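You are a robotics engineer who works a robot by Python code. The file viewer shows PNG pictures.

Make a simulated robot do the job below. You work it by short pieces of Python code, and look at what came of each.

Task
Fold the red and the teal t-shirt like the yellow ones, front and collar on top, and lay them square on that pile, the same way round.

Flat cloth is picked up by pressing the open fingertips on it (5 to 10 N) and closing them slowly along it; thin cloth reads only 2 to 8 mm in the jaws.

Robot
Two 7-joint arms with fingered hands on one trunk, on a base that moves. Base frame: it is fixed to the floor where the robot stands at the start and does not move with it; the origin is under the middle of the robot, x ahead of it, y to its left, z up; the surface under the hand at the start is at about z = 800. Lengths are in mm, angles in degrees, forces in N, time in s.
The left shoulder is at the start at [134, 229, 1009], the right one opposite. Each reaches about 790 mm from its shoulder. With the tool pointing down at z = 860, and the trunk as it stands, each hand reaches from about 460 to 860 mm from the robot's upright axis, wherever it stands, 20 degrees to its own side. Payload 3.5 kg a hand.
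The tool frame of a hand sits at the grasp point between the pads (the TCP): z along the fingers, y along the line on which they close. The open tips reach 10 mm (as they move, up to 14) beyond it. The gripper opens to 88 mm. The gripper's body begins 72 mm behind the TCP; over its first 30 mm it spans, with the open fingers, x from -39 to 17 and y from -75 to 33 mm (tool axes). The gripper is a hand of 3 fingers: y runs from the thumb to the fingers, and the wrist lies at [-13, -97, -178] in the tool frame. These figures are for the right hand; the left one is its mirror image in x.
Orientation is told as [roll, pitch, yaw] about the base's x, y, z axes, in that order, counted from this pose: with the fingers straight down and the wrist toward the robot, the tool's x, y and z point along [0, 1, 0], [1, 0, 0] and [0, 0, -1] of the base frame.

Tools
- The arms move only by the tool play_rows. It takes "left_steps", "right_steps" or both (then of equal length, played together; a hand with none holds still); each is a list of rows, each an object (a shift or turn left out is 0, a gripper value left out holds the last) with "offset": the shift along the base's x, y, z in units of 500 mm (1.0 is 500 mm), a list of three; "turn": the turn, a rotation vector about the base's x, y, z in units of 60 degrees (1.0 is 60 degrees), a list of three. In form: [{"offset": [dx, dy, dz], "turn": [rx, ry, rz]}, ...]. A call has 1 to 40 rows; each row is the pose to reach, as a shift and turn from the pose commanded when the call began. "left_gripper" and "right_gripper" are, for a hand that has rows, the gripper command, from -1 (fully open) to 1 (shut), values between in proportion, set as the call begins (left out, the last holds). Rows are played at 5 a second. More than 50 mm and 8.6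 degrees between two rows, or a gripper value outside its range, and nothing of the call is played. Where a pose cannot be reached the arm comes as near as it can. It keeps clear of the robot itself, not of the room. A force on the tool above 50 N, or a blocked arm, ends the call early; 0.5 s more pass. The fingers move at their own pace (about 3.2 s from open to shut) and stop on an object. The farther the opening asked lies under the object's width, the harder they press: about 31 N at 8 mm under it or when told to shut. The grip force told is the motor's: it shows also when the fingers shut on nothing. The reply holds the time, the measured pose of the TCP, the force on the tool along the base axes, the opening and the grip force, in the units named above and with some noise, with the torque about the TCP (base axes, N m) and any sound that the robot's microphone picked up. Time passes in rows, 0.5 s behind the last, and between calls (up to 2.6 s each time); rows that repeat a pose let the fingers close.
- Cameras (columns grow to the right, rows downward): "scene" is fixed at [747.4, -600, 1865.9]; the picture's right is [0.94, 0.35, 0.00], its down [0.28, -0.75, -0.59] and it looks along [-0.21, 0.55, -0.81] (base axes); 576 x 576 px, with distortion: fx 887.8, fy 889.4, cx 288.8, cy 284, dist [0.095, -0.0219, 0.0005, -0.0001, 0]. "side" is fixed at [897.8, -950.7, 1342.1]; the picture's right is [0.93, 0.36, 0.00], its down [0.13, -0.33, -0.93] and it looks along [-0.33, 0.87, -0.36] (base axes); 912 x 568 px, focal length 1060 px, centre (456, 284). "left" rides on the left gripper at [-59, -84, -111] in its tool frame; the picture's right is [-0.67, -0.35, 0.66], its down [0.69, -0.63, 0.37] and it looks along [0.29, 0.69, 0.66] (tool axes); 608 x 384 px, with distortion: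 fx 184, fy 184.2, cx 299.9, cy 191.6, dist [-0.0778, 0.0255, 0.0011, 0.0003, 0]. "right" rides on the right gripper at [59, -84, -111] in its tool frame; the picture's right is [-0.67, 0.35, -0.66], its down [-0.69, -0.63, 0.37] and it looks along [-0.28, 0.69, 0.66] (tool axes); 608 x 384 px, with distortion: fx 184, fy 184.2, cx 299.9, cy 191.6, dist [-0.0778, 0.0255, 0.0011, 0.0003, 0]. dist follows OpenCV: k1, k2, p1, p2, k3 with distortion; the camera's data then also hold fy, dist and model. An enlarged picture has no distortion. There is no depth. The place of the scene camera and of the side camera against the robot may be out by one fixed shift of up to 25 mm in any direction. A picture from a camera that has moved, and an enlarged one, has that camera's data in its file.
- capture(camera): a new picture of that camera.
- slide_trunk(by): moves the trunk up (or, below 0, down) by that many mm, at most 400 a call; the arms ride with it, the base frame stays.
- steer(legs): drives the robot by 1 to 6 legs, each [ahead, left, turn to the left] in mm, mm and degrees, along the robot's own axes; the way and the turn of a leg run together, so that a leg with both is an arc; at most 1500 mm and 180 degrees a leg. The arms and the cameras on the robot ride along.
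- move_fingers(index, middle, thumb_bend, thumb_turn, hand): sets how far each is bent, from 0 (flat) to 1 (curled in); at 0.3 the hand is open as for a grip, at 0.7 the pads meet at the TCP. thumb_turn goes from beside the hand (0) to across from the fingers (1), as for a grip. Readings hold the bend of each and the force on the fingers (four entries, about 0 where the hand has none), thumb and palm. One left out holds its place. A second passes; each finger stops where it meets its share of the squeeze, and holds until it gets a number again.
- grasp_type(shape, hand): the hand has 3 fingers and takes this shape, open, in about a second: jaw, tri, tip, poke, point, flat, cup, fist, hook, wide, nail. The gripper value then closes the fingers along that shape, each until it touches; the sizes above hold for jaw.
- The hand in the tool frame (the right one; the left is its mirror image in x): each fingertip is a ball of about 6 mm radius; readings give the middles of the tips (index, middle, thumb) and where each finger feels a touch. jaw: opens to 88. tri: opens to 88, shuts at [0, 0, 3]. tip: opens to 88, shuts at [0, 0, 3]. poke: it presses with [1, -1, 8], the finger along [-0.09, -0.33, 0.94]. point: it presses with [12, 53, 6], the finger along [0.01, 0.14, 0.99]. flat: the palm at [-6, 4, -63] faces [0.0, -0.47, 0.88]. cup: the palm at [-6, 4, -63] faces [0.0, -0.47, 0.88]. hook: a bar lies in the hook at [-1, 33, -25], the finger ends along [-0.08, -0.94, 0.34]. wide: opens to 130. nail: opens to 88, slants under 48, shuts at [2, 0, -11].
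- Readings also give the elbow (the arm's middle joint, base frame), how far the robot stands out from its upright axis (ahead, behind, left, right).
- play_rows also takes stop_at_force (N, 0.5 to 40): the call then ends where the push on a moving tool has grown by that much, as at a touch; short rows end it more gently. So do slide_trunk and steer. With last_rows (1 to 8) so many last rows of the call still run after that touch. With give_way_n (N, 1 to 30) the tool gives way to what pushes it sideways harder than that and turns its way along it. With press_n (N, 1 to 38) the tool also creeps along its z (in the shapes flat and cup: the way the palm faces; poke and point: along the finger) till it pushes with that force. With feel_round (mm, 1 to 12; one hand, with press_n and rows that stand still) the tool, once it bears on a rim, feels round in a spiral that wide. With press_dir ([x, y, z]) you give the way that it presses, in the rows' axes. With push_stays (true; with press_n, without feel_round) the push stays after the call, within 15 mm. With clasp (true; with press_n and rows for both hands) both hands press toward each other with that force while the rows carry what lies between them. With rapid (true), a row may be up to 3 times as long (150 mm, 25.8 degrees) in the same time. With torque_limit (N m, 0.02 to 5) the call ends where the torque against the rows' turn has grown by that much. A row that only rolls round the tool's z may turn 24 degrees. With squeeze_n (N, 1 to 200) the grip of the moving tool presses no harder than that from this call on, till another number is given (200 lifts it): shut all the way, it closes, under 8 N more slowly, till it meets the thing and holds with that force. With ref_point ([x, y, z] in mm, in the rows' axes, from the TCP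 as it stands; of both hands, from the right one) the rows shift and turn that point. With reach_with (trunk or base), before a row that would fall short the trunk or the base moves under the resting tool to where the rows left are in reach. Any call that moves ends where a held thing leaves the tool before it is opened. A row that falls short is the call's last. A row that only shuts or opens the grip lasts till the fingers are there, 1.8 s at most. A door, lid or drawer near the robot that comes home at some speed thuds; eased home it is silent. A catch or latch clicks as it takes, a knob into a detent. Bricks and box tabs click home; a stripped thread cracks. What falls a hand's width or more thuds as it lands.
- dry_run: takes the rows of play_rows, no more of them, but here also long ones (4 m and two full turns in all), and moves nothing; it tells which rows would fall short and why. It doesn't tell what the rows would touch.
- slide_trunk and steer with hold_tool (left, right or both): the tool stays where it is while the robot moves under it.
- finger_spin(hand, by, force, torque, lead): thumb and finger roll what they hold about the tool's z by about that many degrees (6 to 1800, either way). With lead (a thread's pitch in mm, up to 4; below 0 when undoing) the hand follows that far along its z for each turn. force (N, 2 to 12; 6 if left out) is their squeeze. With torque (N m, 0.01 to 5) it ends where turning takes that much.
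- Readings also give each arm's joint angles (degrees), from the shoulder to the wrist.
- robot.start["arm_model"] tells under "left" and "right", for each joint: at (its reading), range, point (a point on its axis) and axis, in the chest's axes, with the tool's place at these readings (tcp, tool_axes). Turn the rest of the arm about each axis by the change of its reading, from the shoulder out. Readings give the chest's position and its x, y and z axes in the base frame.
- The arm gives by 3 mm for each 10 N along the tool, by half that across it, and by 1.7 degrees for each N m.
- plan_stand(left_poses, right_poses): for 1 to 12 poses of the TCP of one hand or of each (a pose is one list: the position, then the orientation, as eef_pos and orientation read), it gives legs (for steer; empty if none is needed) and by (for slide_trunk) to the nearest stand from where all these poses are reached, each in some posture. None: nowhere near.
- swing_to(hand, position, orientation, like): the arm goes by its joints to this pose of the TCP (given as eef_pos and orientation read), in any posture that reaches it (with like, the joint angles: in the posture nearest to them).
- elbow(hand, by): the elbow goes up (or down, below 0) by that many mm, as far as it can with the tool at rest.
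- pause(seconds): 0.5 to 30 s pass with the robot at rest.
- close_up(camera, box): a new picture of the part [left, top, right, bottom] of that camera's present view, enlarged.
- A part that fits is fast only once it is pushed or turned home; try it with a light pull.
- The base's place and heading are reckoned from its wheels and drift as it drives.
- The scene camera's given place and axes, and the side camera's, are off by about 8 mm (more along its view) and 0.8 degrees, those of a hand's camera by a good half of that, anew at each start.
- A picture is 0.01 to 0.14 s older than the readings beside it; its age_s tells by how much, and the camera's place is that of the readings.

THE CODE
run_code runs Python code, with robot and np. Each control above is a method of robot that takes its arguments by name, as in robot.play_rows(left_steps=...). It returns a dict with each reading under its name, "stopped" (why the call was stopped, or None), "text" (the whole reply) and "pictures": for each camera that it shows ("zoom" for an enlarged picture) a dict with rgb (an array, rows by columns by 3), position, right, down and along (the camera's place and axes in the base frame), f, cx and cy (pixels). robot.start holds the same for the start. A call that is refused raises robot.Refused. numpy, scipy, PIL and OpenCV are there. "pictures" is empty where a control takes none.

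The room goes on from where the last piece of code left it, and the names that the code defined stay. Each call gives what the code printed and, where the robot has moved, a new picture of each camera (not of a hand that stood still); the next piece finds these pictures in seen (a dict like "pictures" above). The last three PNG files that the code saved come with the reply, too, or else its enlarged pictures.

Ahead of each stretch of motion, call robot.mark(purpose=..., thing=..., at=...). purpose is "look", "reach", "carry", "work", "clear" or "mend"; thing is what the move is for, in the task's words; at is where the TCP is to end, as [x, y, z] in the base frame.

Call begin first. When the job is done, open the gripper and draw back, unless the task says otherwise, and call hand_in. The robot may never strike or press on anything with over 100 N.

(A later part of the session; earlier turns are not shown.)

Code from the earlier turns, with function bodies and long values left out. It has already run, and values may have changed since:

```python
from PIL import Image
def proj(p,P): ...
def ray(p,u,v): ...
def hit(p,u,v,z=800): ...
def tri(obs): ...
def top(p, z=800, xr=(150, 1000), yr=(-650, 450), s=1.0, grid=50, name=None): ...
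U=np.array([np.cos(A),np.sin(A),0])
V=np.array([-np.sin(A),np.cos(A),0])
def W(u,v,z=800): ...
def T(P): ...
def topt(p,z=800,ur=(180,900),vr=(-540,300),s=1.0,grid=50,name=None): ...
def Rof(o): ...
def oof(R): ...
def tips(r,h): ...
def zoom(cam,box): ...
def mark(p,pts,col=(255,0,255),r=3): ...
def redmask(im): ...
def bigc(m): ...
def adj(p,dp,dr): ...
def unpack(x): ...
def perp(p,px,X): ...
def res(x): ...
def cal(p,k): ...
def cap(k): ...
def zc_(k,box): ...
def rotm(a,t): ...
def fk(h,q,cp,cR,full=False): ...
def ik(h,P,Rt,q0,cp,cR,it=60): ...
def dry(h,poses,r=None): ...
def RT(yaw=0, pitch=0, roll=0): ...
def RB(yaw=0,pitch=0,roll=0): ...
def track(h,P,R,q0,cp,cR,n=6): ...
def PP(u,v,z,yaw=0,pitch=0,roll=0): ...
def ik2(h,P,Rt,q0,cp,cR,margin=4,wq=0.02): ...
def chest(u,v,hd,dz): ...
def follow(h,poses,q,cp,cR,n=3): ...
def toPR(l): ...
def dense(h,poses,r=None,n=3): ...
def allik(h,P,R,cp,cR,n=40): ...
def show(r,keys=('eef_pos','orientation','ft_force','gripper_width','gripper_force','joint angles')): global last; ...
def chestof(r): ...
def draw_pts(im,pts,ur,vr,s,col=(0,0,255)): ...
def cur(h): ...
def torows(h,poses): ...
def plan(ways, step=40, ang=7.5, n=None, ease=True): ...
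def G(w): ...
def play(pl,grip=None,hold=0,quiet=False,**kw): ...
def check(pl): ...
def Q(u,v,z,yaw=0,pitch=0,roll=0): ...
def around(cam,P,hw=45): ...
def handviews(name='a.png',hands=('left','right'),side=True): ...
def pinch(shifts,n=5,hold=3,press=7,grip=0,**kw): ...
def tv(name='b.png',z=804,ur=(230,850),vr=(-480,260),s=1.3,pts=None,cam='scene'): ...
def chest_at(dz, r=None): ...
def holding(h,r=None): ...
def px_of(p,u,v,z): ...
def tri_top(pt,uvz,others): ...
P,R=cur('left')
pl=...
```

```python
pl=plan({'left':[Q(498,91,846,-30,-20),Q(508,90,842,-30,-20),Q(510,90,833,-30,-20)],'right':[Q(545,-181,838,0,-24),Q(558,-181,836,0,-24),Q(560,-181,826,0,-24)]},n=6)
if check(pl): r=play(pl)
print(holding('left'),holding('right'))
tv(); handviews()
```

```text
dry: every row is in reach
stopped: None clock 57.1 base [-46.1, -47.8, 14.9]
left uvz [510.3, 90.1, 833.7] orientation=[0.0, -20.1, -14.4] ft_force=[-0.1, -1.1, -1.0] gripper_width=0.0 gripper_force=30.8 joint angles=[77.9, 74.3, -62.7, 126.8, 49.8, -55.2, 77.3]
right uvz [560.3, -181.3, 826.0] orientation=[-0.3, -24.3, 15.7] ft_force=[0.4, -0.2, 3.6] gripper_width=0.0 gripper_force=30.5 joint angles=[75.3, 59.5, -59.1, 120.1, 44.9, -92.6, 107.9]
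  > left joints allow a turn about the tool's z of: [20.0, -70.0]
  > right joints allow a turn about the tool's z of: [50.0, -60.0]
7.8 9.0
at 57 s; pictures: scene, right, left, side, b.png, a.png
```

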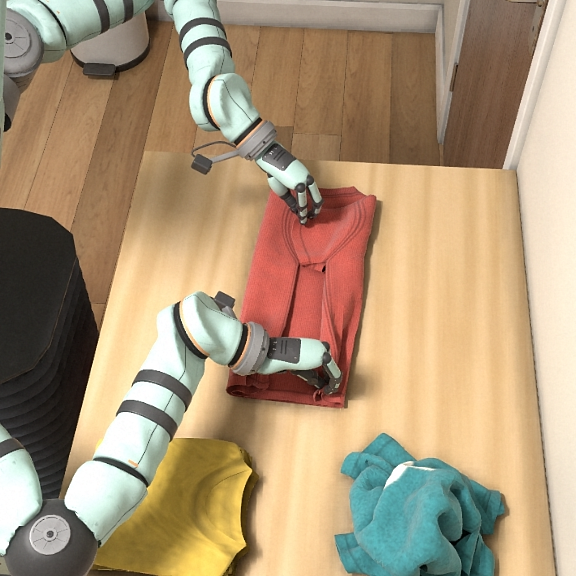

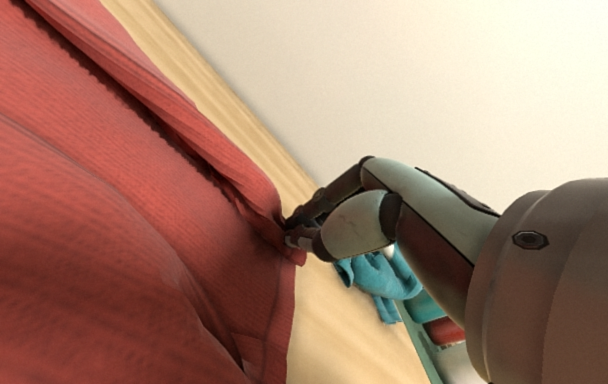

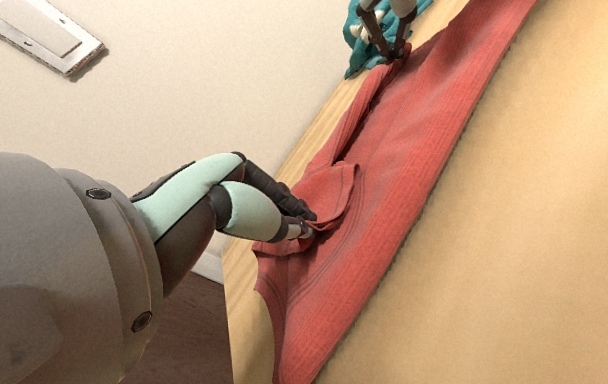

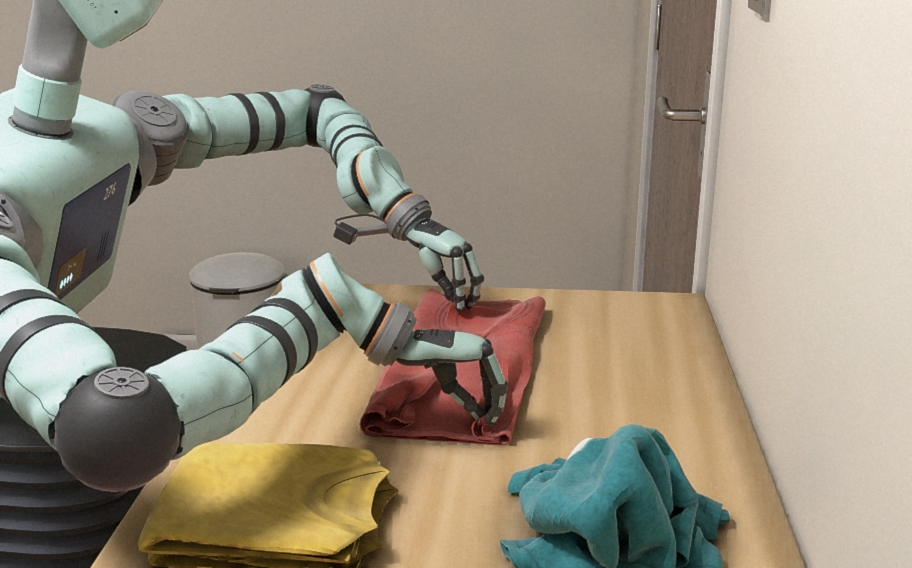

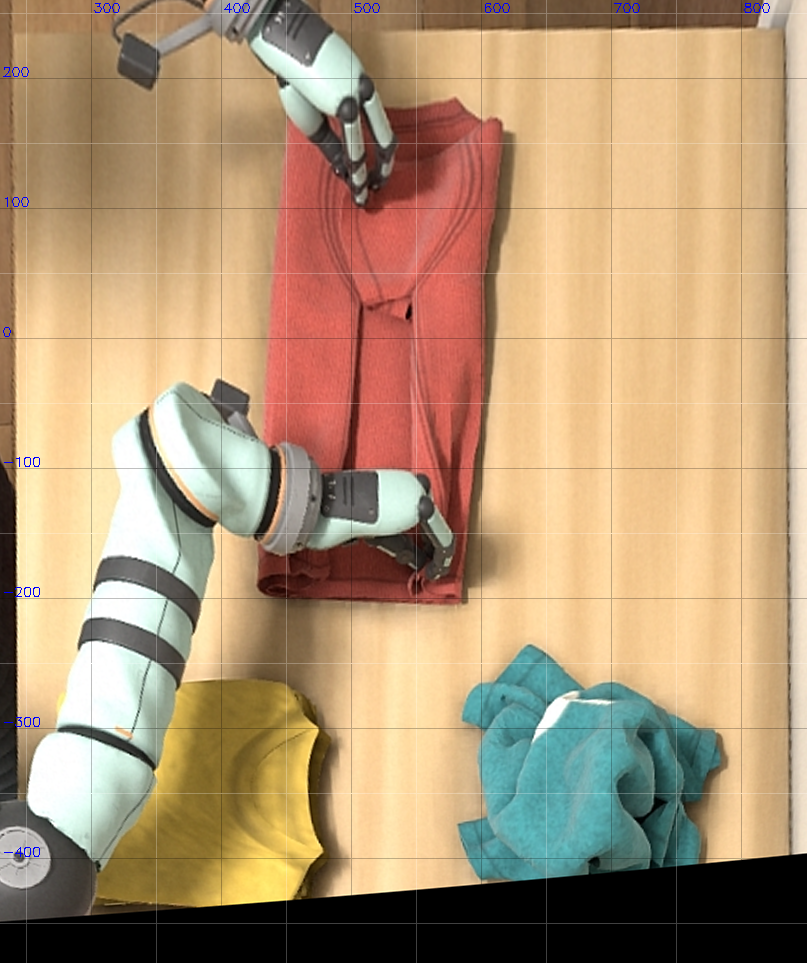

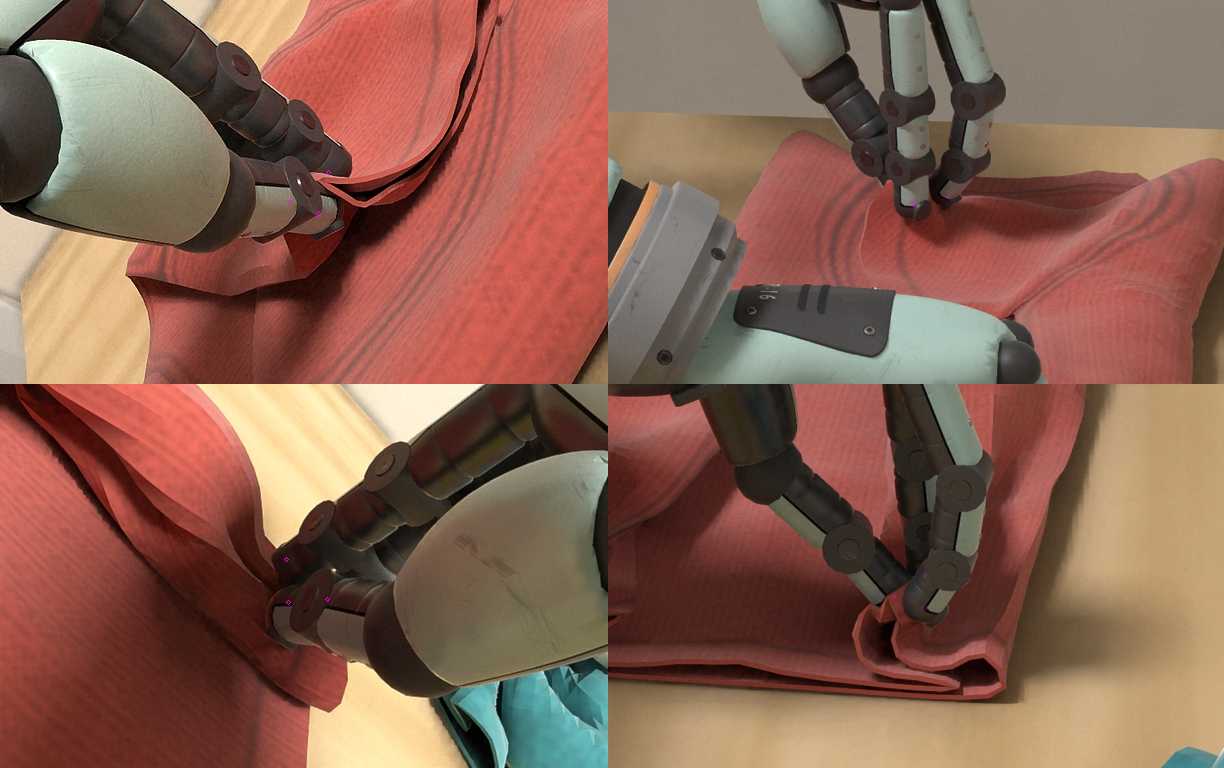

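```python
robot.mark(purpose='clear',thing='red t-shirt, far side fold',at=W(480,100,890).tolist())
pl={'left':[Q(509,90,833,-30,-19),Q(505,91,833,-30,-16),Q(498,93,832,-30,-12),Q(490,95,832,-30,-8),Q(482,97,833,-30,-4),Q(474,99,840,-30,0),Q(472,101,862,-32,0),Q(478,103,895,-38,0)],
    'right':[Q(559,-181,826,0,-22),Q(555,-181,826,0,-18),Q(548,-181,825,0,-13),Q(539,-181,825,0,-8),Q(530,-181,826,0,-3),Q(521,-181,833,0,0),Q(516,-184,858,0,0),Q(512,-190,895,0,0)]}
if check(pl): r=play(pl,{'left':24,'right':24})
tv(); a=around('side',W(505,-150,815),60); c=around('side',W(530,110,815),55)
Image.fromarray(np.vstack([a['rgb'],c['rgb']])).save('a.png')
```

```text
dry: every row is in reach
stopped: None clock 59.5 base [-46.2, -47.8, 14.9]
left uvz [477.4, 103.0, 894.7] orientation=[0.1, -0.2, -22.2] ft_force=[-0.1, -0.8, -0.6] gripper_width=24.4 gripper_force=0.1 joint angles=[96.8, 77.2, -64.9, 121.5, 98.8, -69.9, 54.5]
right uvz [511.3, -190.7, 894.9] orientation=[0.2, 0.3, 15.6] ft_force=[-0.6, 1.1, -0.6] gripper_width=25.2 gripper_force=0.0 joint angles=[91.9, 65.9, -55.8, 117.5, 94.2, -104.7, 103.6]
  > left joints allow a turn about the tool's z of: [90.0, -130.0]
  > right joints allow a turn about the tool's z of: [90.0, -120.0]
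at 59 s; pictures: scene, right, left, side, b.png, a.png
```

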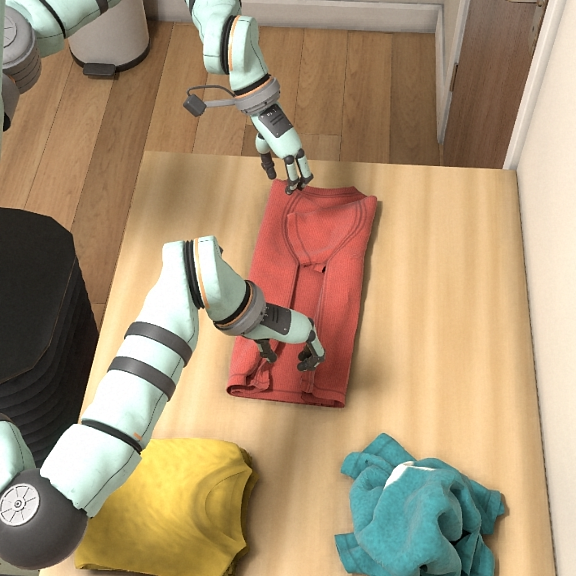

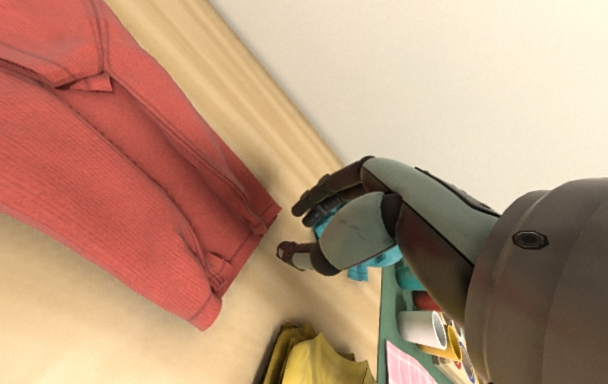

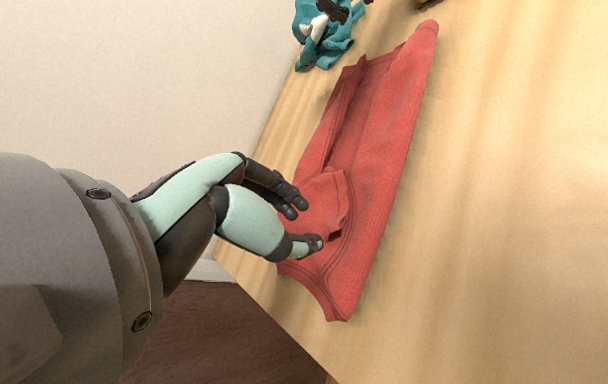

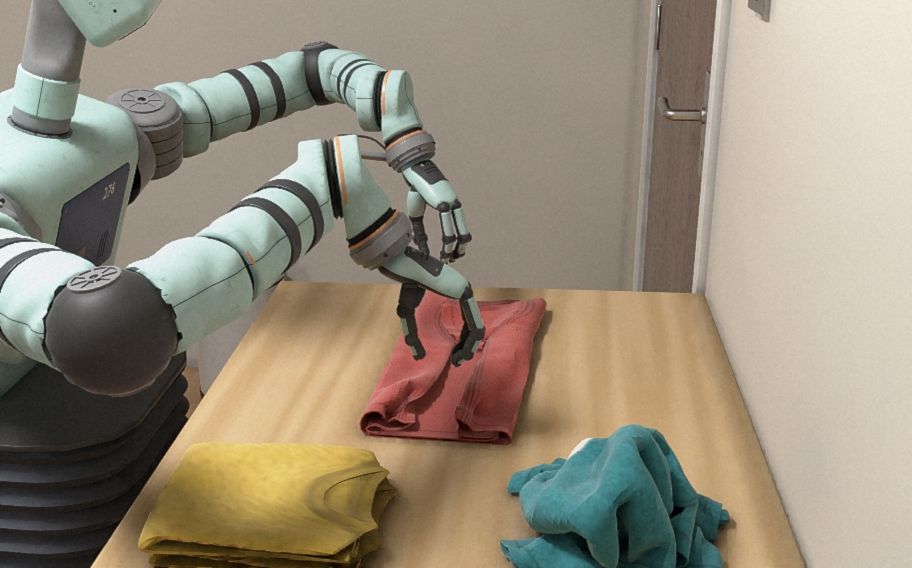

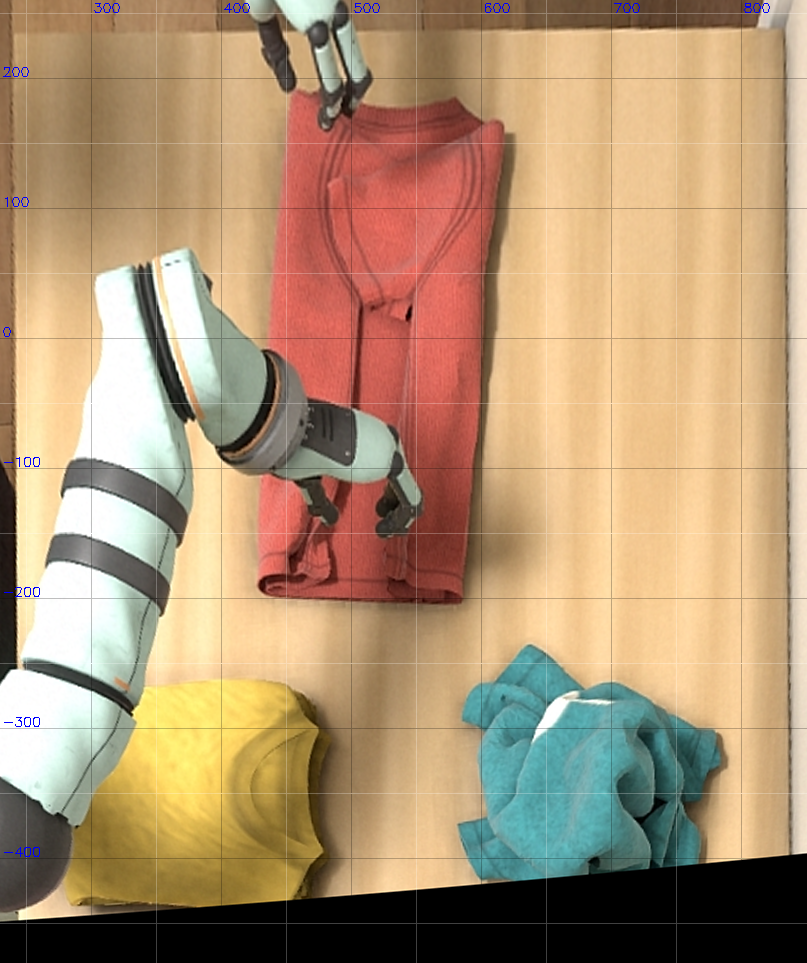

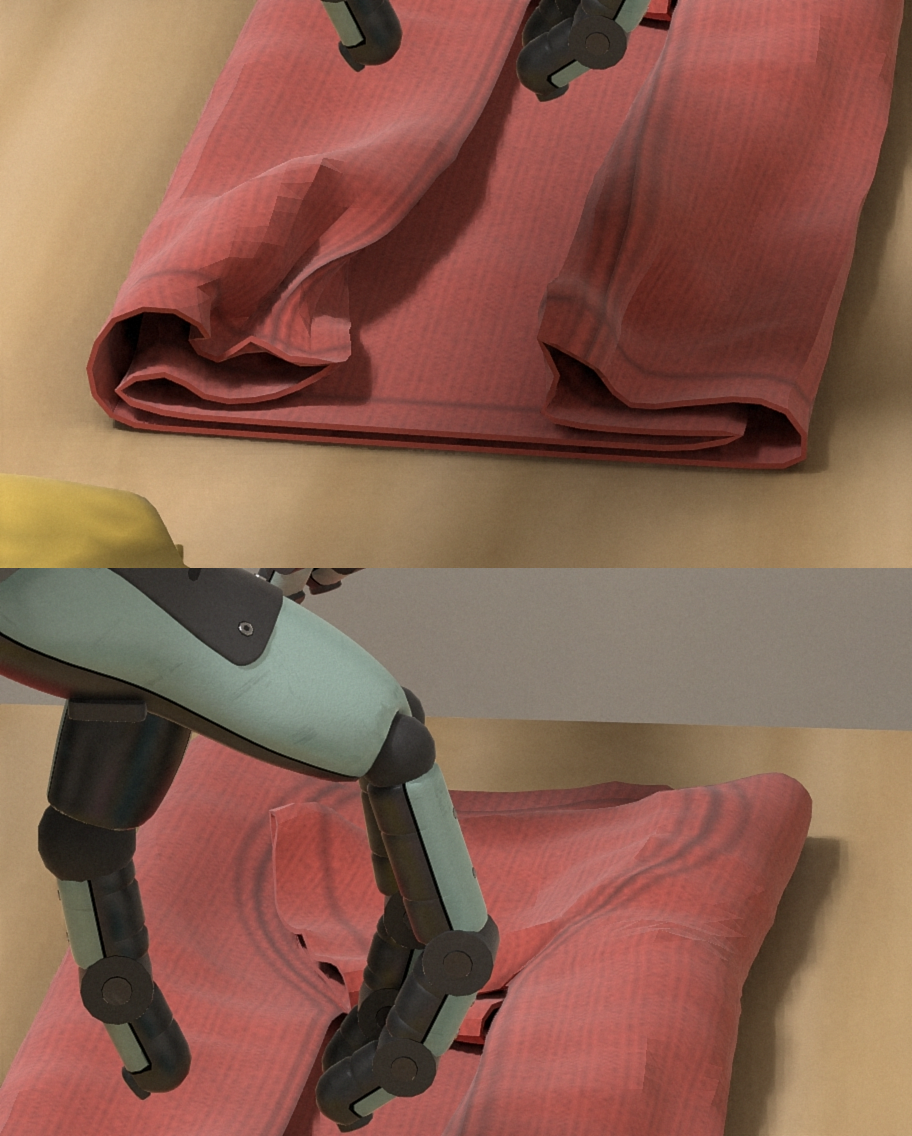

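```python
sa=around('side',W(505,-150,815),60); sb=around('scene',W(505,-170,810),75)
topt(sb,z=803,ur=(400,620),vr=(-240,-100),s=4,grid=10,name='c.png')
YL,YR=-94,86
appr={'left':[Q(540,-20,915,-65),Q(570,-170,880,YL),Q(570,-185,830,YL)],'right':[Q(480,-215,915,35),Q(446,-188,880,YR),Q(445,-181,835,YR)]}
pl=plan(appr)
def arc(p0,ax,r,z0,th,yaw,pit):
    out=[]
    for t in th:
        s=r*(1-np.cos(np.radians(t))); out.append(Q(p0[0]+ax[0]*s,p0[1]+ax[1]*s,z0+r*np.sin(np.radians(t))*0.95+25*t/180,yaw,pit*t/180))
    return out
ax=np.array([np.sin(np.radians(3.7)),np.cos(np.radians(3.7))])
th=[0,20,40,60,80,100,120,140,160,180]
full={'left':pl['left']+arc((571,-170),ax,162,815,th,YL,-20),'right':pl['right']+arc((446,-166),ax,162,815,th,YR,20)}
print(len(pl['left'])); check(full)
```

```text
14
dry: every row is in reach
at 59 s; pictures: scene, side, c.png
```

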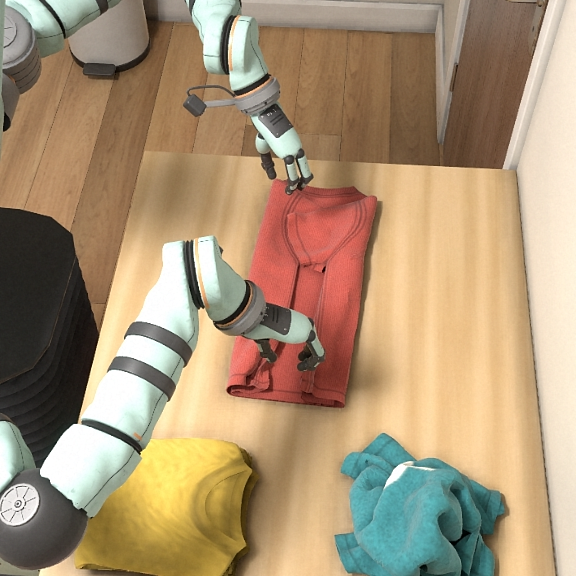

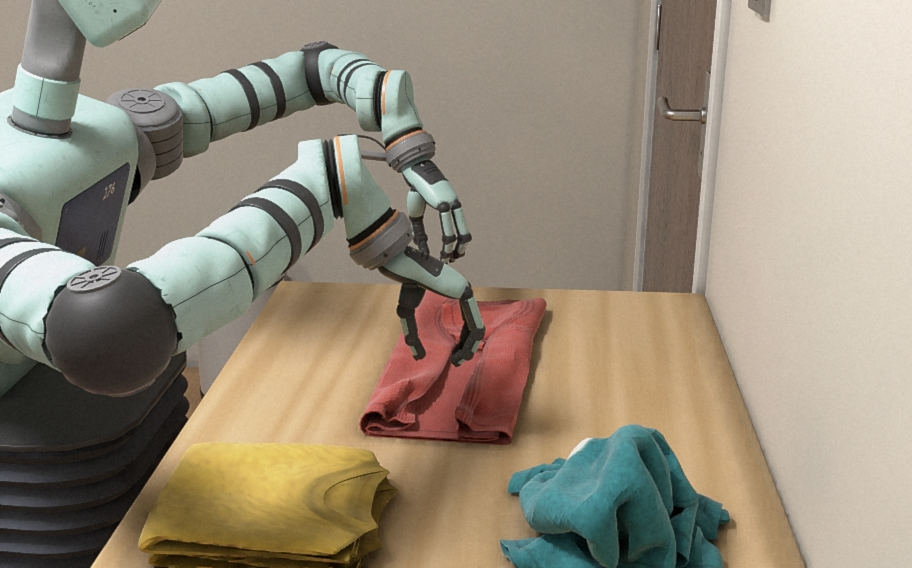

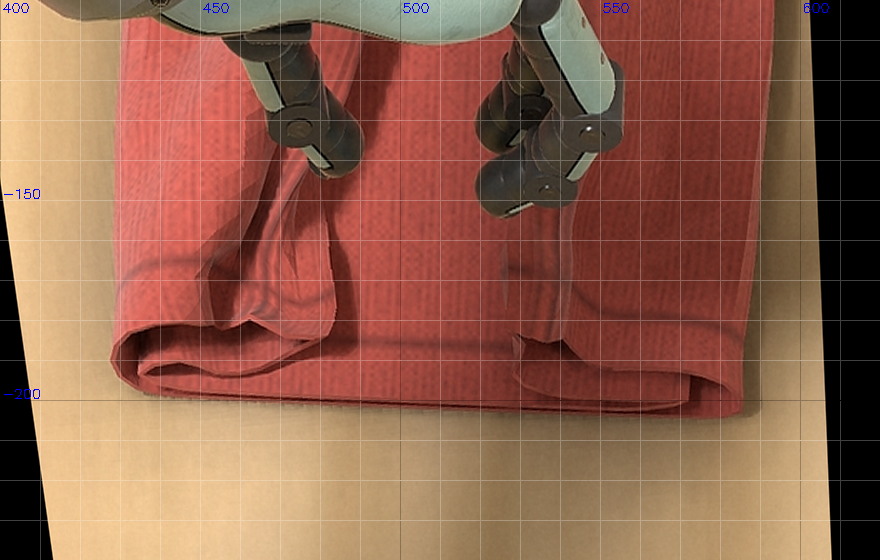

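```python
robot.mark(purpose='reach',thing='red t-shirt, hem',at=W(561,-184,813).tolist())
appr={'left':[Q(545,-20,915,-68),Q(561,-172,880,YL),Q(561,-184,845,YL),Q(561,-184,820,YL)],'right':[Q(475,-215,915,38),Q(451,-186,880,YR),Q(451,-180,845,YR),Q(451,-180,820,YR)]}
pl=plan(appr)
if check(pl):
    r=play(pl,{'left':31,'right':31})
    r=play({h:[cur(h)]*6 for h in('left','right')},press_n=7)
    for h in('left','right'): print([T(t).round(1) for t in tips(r,h)])
    handviews()
```

```text
dry: every row is in reach
stopped: None clock 63.7 base [-46.1, -47.8, 14.9]
left uvz [561.4, -184.1, 819.5] orientation=[0.1, -0.1, -78.3] ft_force=[0.0, -0.4, 0.1] gripper_width=28.6 gripper_force=0.1 joint angles=[104.5, 6.9, -55.8, 32.5, 122.6, -82.5, -29.4]
right uvz [451.4, -180.1, 819.6] orientation=[0.0, -0.3, 101.6] ft_force=[-1.9, -1.1, 1.6] gripper_width=29.4 gripper_force=0.0 joint angles=[66.7, 62.6, -37.1, 108.8, 123.4, -85.7, -8.3]
  > left joints allow a turn about the tool's z of: [0.0, -80.0]
  > right joints allow a turn about the tool's z of: [120.0, -60.0]
stopped: None clock 65.4 base [-46.1, -47.8, 14.9]
left uvz [560.8, -184.0, 812.5] orientation=[0.1, 0.0, -78.4] ft_force=[0.3, -0.1, 6.9] gripper_width=31.9 gripper_force=0.0 joint angles=[104.0, 6.3, -55.8, 31.6, 122.1, -82.0, -30.5]
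right uvz [451.5, -179.9, 814.7] orientation=[-0.1, -0.4, 101.6] ft_force=[-0.2, -0.5, 3.6] gripper_width=29.7 gripper_force=0.1 joint angles=[66.0, 62.2, -37.2, 108.5, 122.7, -85.2, -8.9]
  > left joints allow a turn about the tool's z of: [0.0, -80.0]
  > right joints allow a turn about the tool's z of: [120.0, -60.0]
[array([ 553.8, -204.5,  810.2]), array([ 568.3, -205.6,  808.6]), array([ 562.1, -162.1,  810.4])]
[array([ 447.5, -158.2,  810.7]), array([ 461.8, -159.9,  812. ]), array([ 449.8, -201.9,  812.1])]
at 65 s; pictures: scene, right, left, side, a.png
```

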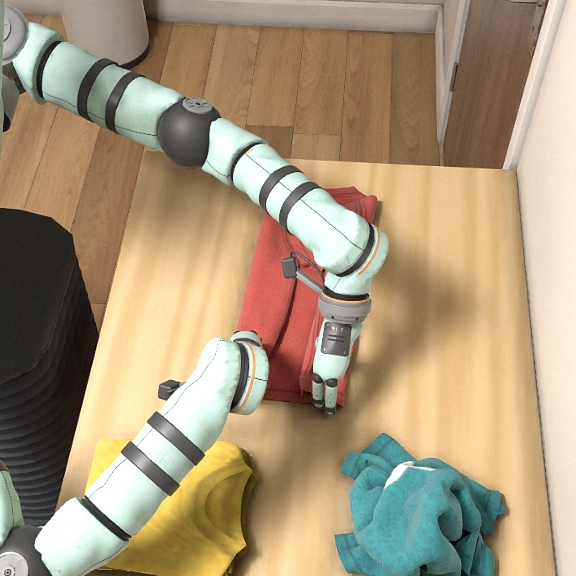

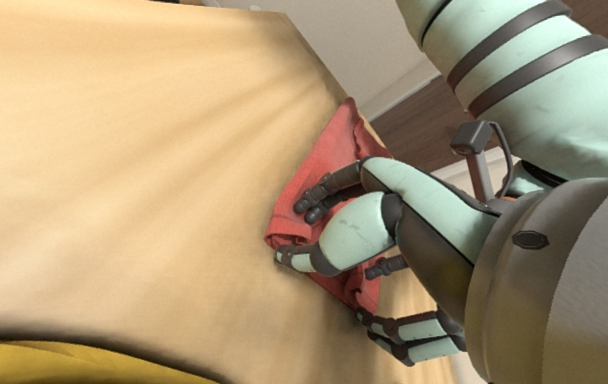

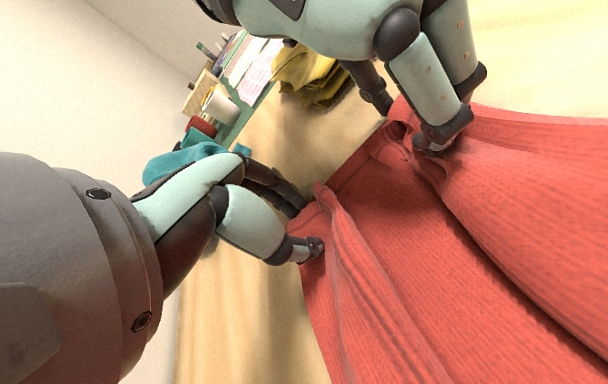

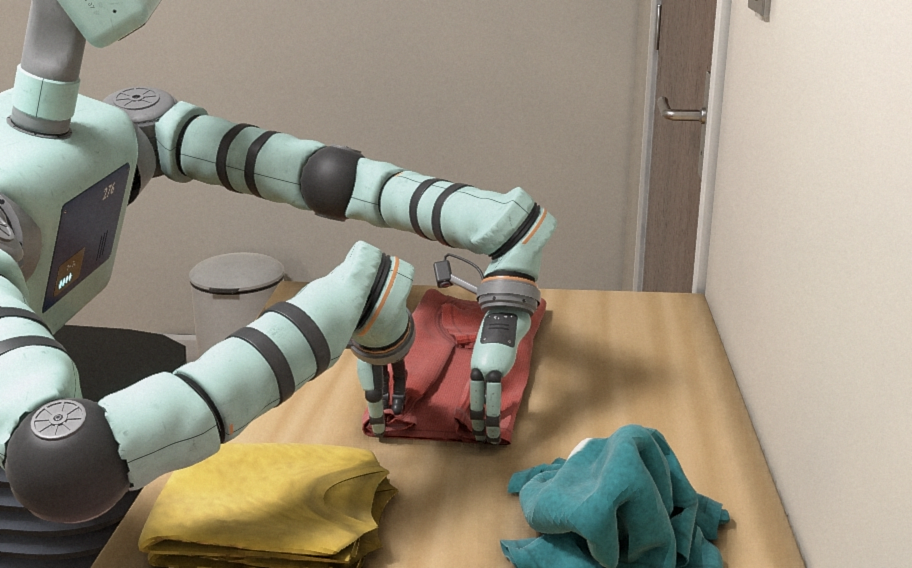

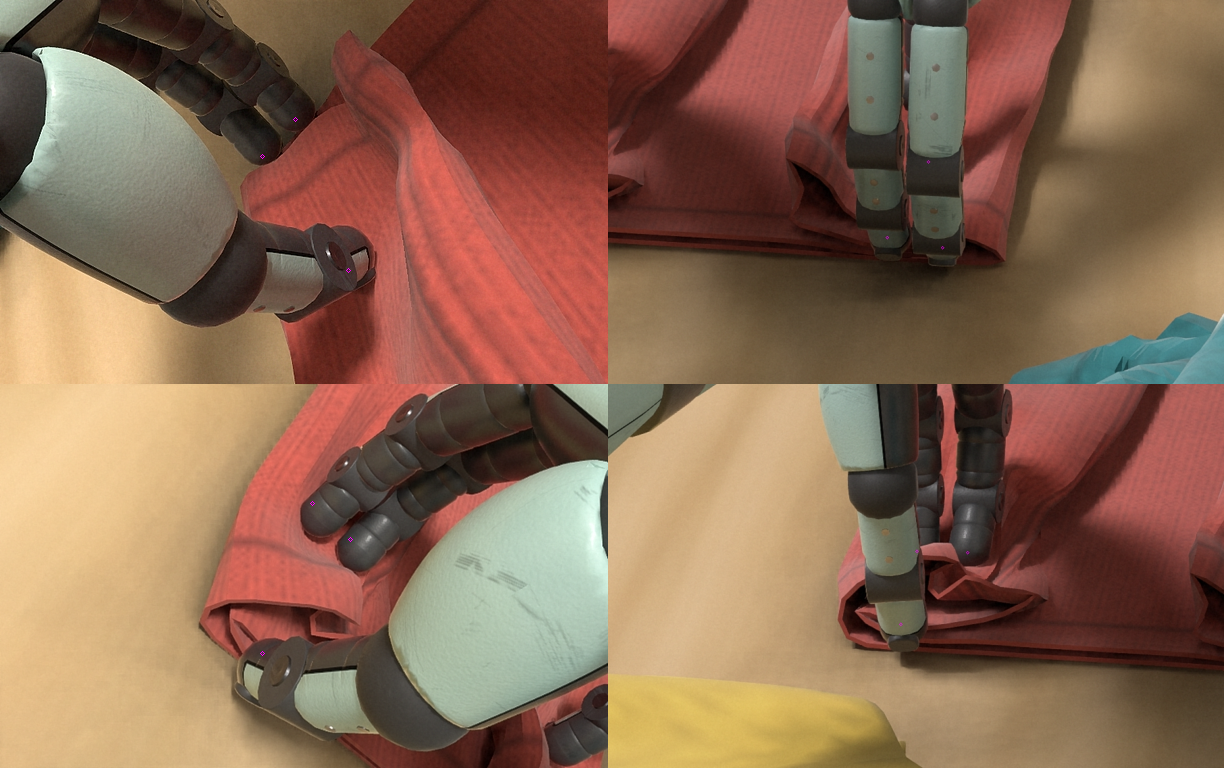

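```python
P,R=cur('right'); PL,RL=cur('left')
r=play({'right':[(P+[0,0,-1.0*min(i+1,3)],RT(YR,-2*min(i+1,3))) for i in range(5)],'left':[(PL+[0,0,-0.3*min(i+1,3)],RT(YL,0.8*min(i+1,3))) for i in range(5)]},press_n=9)
for h in('left','right'): print([T(t).round(1) for t in tips(r,h)])
AX=ax[0]*U+ax[1]*V
r=pinch({'left':13*AX,'right':17*AX},n=5,hold=3,press=8)
print(holding('left'),holding('right')); handviews()
```

```text
stopped: None clock 66.9 base [-46.1, -47.8, 14.9]
left uvz [560.7, -184.5, 812.1] orientation=[0.2, 2.5, -77.9] ft_force=[0.8, -0.3, 9.4] gripper_width=30.8 gripper_force=0.1 joint angles=[105.6, 4.4, -56.4, 28.2, 121.7, -83.4, -29.9]
right uvz [450.9, -180.4, 812.8] orientation=[0.0, -5.9, 102.0] ft_force=[-0.2, -0.7, 7.9] gripper_width=30.8 gripper_force=0.0 joint angles=[61.5, 62.0, -33.5, 107.9, 124.5, -81.9, -14.7]
  > left joints allow a turn about the tool's z of: [0.0, -80.0]
  > right joints allow a turn about the tool's z of: [120.0, -70.0]
[array([ 553.8, -204.9,  808.9]), array([ 568.1, -206.5,  808.7]), array([ 561.8, -162.5,  811. ])]
[array([ 447.8, -158.5,  811.8]), array([ 461.1, -160.3,  812. ]), array([ 449.2, -202.9,  809.3])]
stopped: None clock 69.0 base [-46.2, -47.8, 14.9]
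left uvz [560.9, -170.9, 812.9] orientation=[0.2, 2.7, -77.9] ft_force=[-0.9, -0.9, 7.2] gripper_width=0.0 gripper_force=30.9 joint angles=[103.6, 8.3, -56.8, 35.0, 121.0, -83.7, -27.1]
right uvz [452.1, -163.3, 813.0] orientation=[0.0, -5.9, 102.0] ft_force=[-0.3, -1.3, 6.7] gripper_width=0.0 gripper_force=31.0 joint angles=[63.2, 59.9, -35.0, 107.9, 122.4, -81.4, -12.6]
  > left joints allow a turn about the tool's z of: [0.0, -80.0]
  > right joints allow a turn about the tool's z of: [120.0, -70.0]
left [0.1, 0.0, 0.0, 0.0, 0.0, 0.0] [[-5.3, 5.0, 3.8], [9.2, 1.3, 4.0], [-1.5, -9.2, 3.7]]
right [0.0, 0.0, 0.1, 0.1, 0.1, 0.0] [[4.5, 2.1, 3.2], [-9.0, 3.7, 2.0], [-0.6, -10.1, 3.5]]
12.3 13.0
at 72 s; pictures: scene, right, left, side, a.png
```

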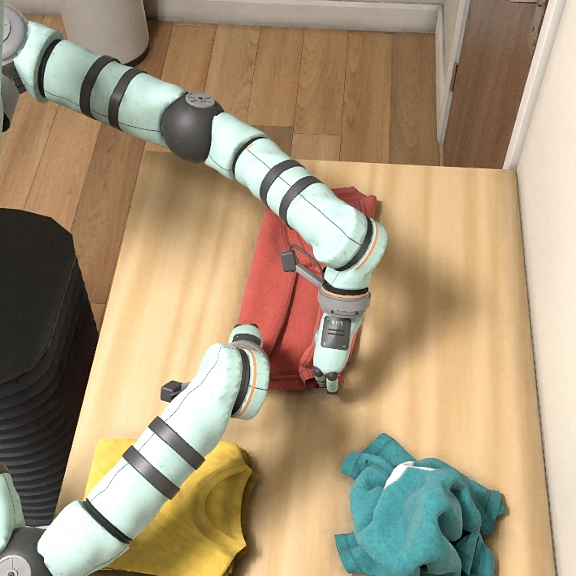

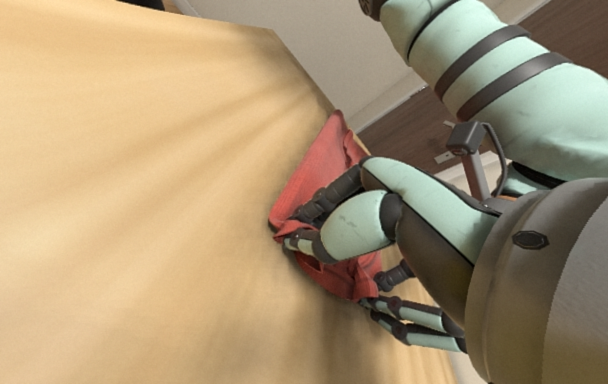

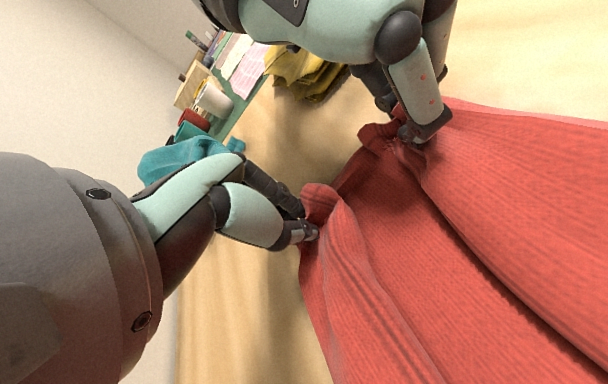

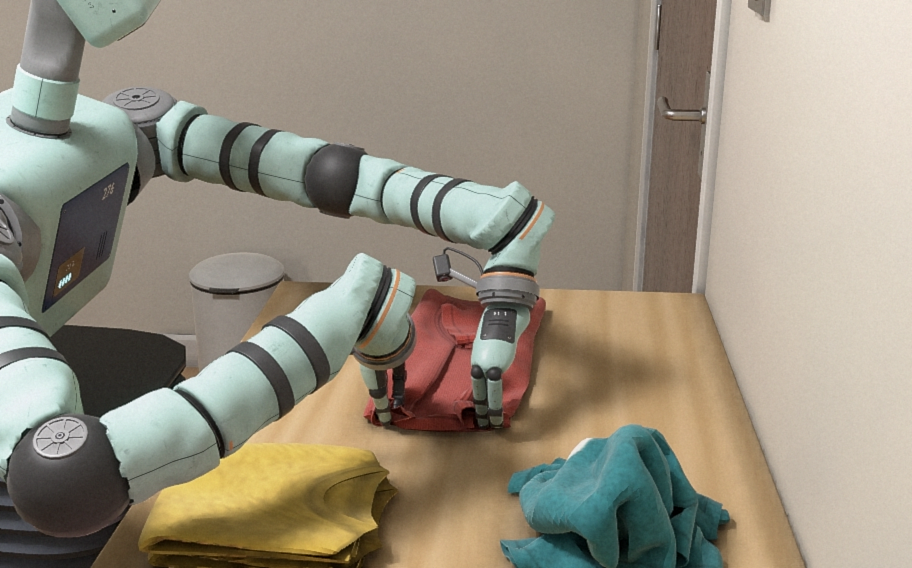

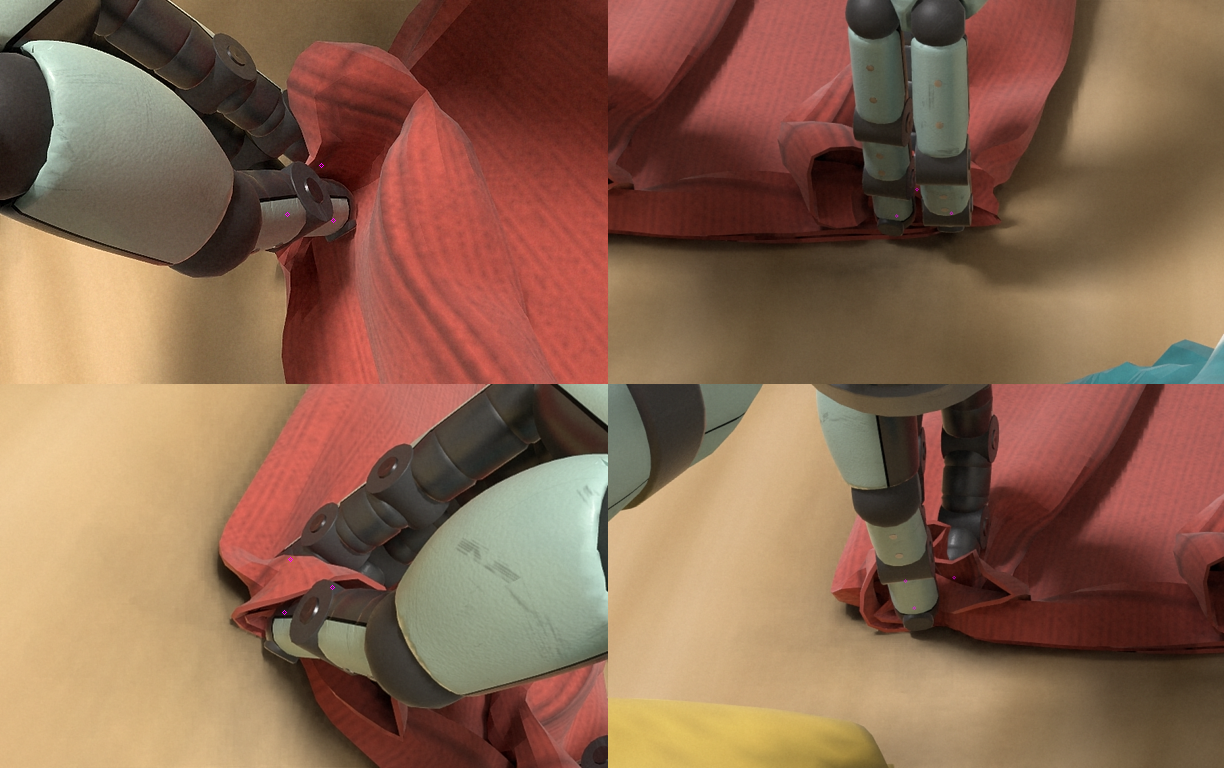

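```python
def arc2(h,end,zend,H,yaw,p0,p1,th):
    s0=T(cur(h)[0]); out=[]
    for t in th:
        f=(1-np.cos(np.radians(t)))/2; k=t/180
        out.append(Q(s0[0]+(end[0]-s0[0])*f,s0[1]+(end[1]-s0[1])*f,s0[2]+(zend-s0[2])*k+H*np.sin(np.radians(t)),yaw,p0+(p1-p0)*k))
    return out
robot.mark(purpose='work',thing='red t-shirt, fold in half',at=W(582,132,848).tolist())
th=np.arange(15,181,15)
pl=plan({'left':arc2('left',(582,130),848,128,YL,2.5,-22,th),'right':arc2('right',(474,138),848,128,YR,-6,22,th)},step=30)
print(len(pl['left']))
if check(pl): r=play(pl)
print(holding('left'),holding('right')); tv(); handviews()
```

```text
15
dry: every row is in reach
stopped: None clock 76.5 base [-46.1, -47.8, 14.9]
left uvz [583.2, 132.6, 844.6] orientation=[-0.1, -22.0, -78.4] ft_force=[0.9, -1.6, -1.9] gripper_width=0.0 gripper_force=30.8 joint angles=[76.7, 47.9, -32.0, 58.9, 149.8, -102.5, -41.3]
right uvz [475.2, 140.0, 845.6] orientation=[0.2, 22.1, 101.9] ft_force=[-0.1, 0.1, -0.1] gripper_width=0.0 gripper_force=30.1 joint angles=[113.1, 2.7, -65.2, 46.8, 119.0, -97.8, 10.1]
  > left joints allow a turn about the tool's z of: [30.0, -70.0]
  > right joints allow a turn about the tool's z of: [50.0, 0.0]
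12.0 12.6
at 80 s; pictures: scene, right, left, side, b.png, a.png
```

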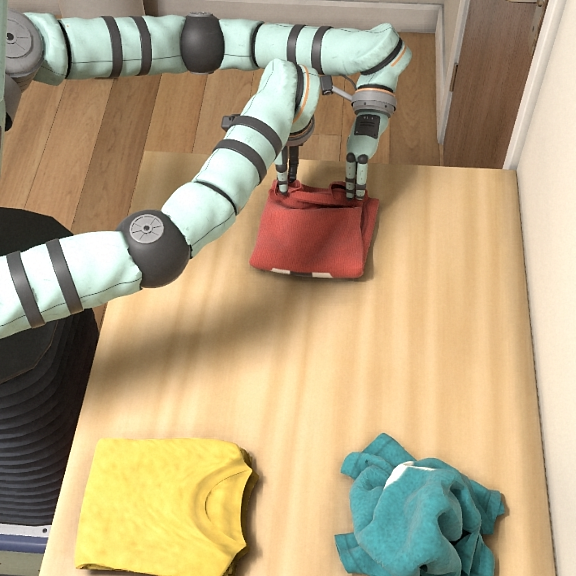

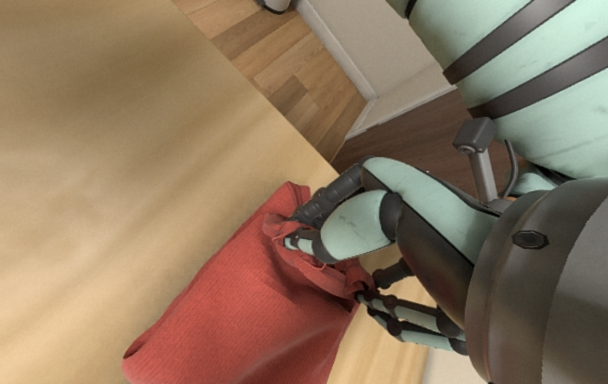

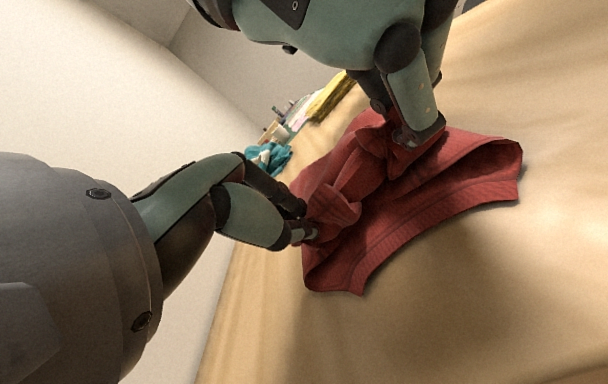

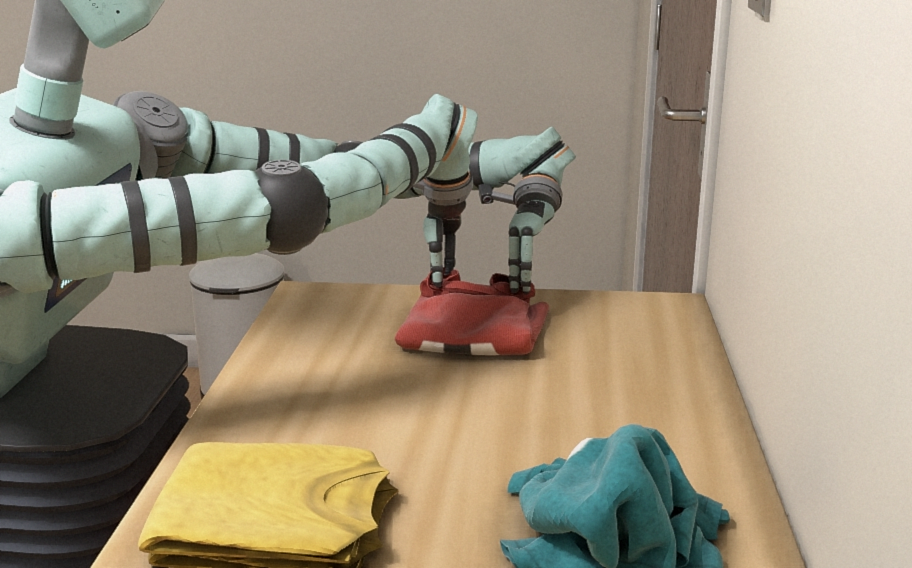

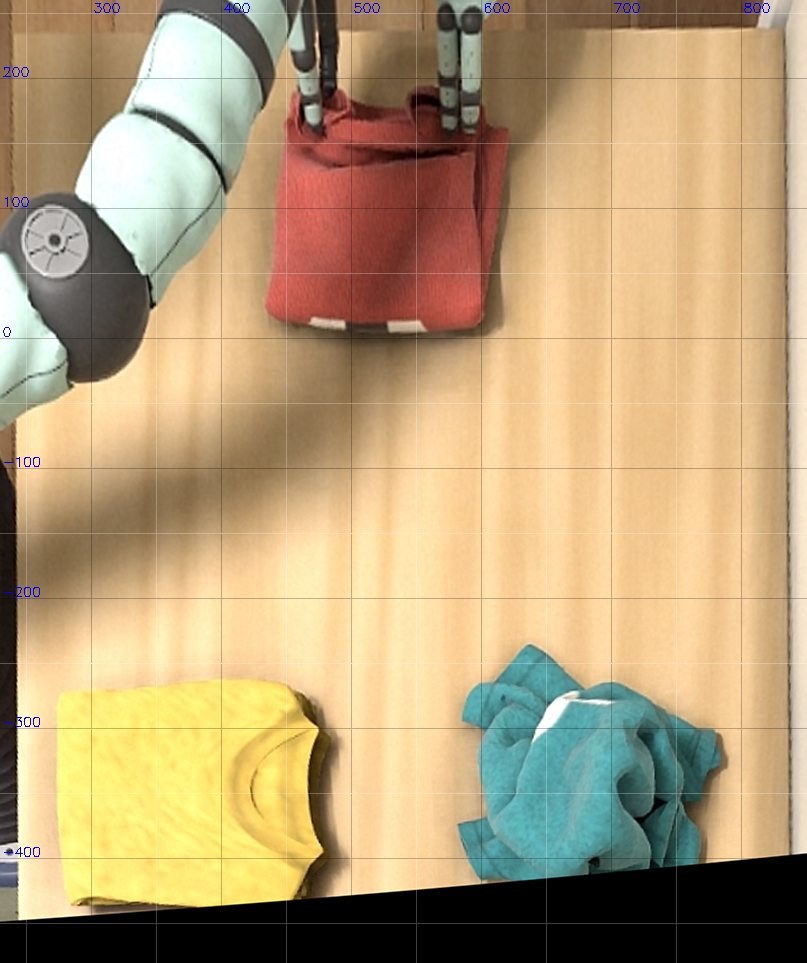

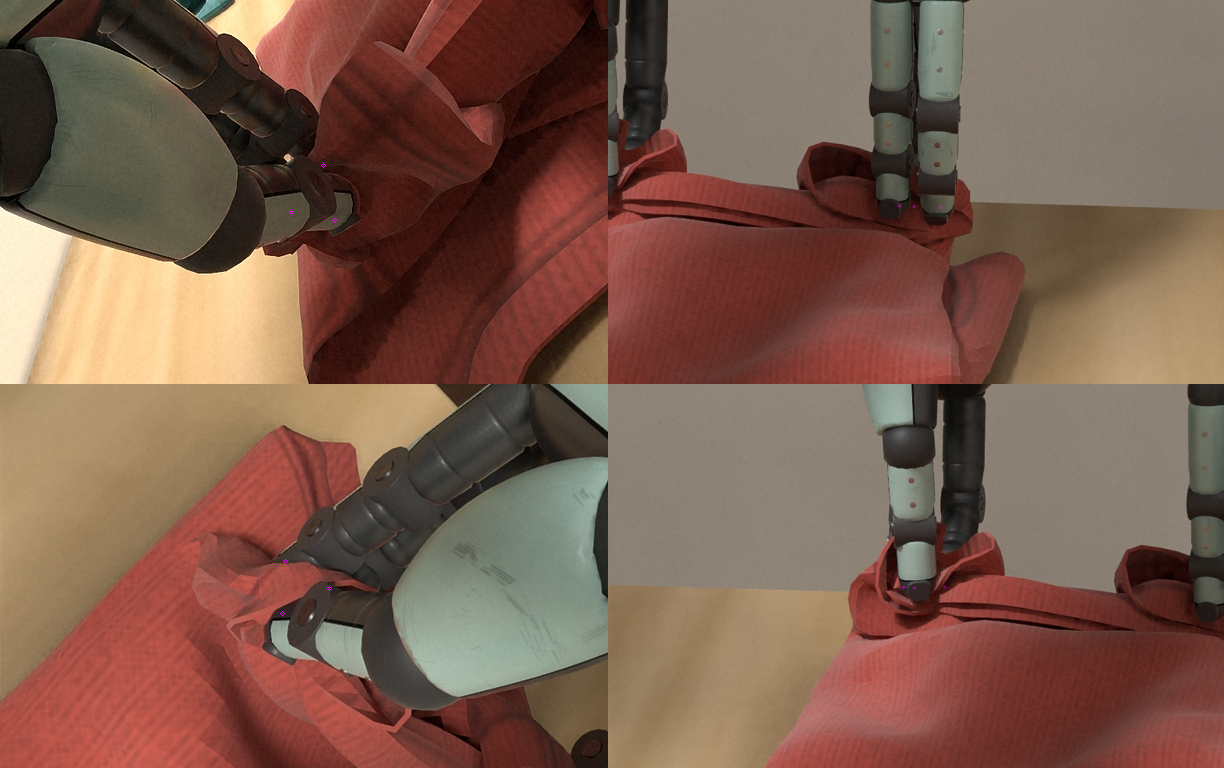

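```python
pL=cap('left'); 
for nm,(u,v) in {'colN':(518,200),'colF':(362,295)}.items(): print(nm,T(hit(pL,u,v,805)).round(1))
sa=around('side',W(520,60,815),55); sb=around('scene',W(520,70,815),80)
Image.fromarray(sa['rgb']).save('a.png')
topt(sb,z=815,ur=(410,640),vr=(-30,210),s=3.5,grid=10,name='c.png')
```

```text
colN [482.1 193.9 805. ]
colF [578.9 181.  805. ]
at 84 s; pictures: a.png, c.png
```

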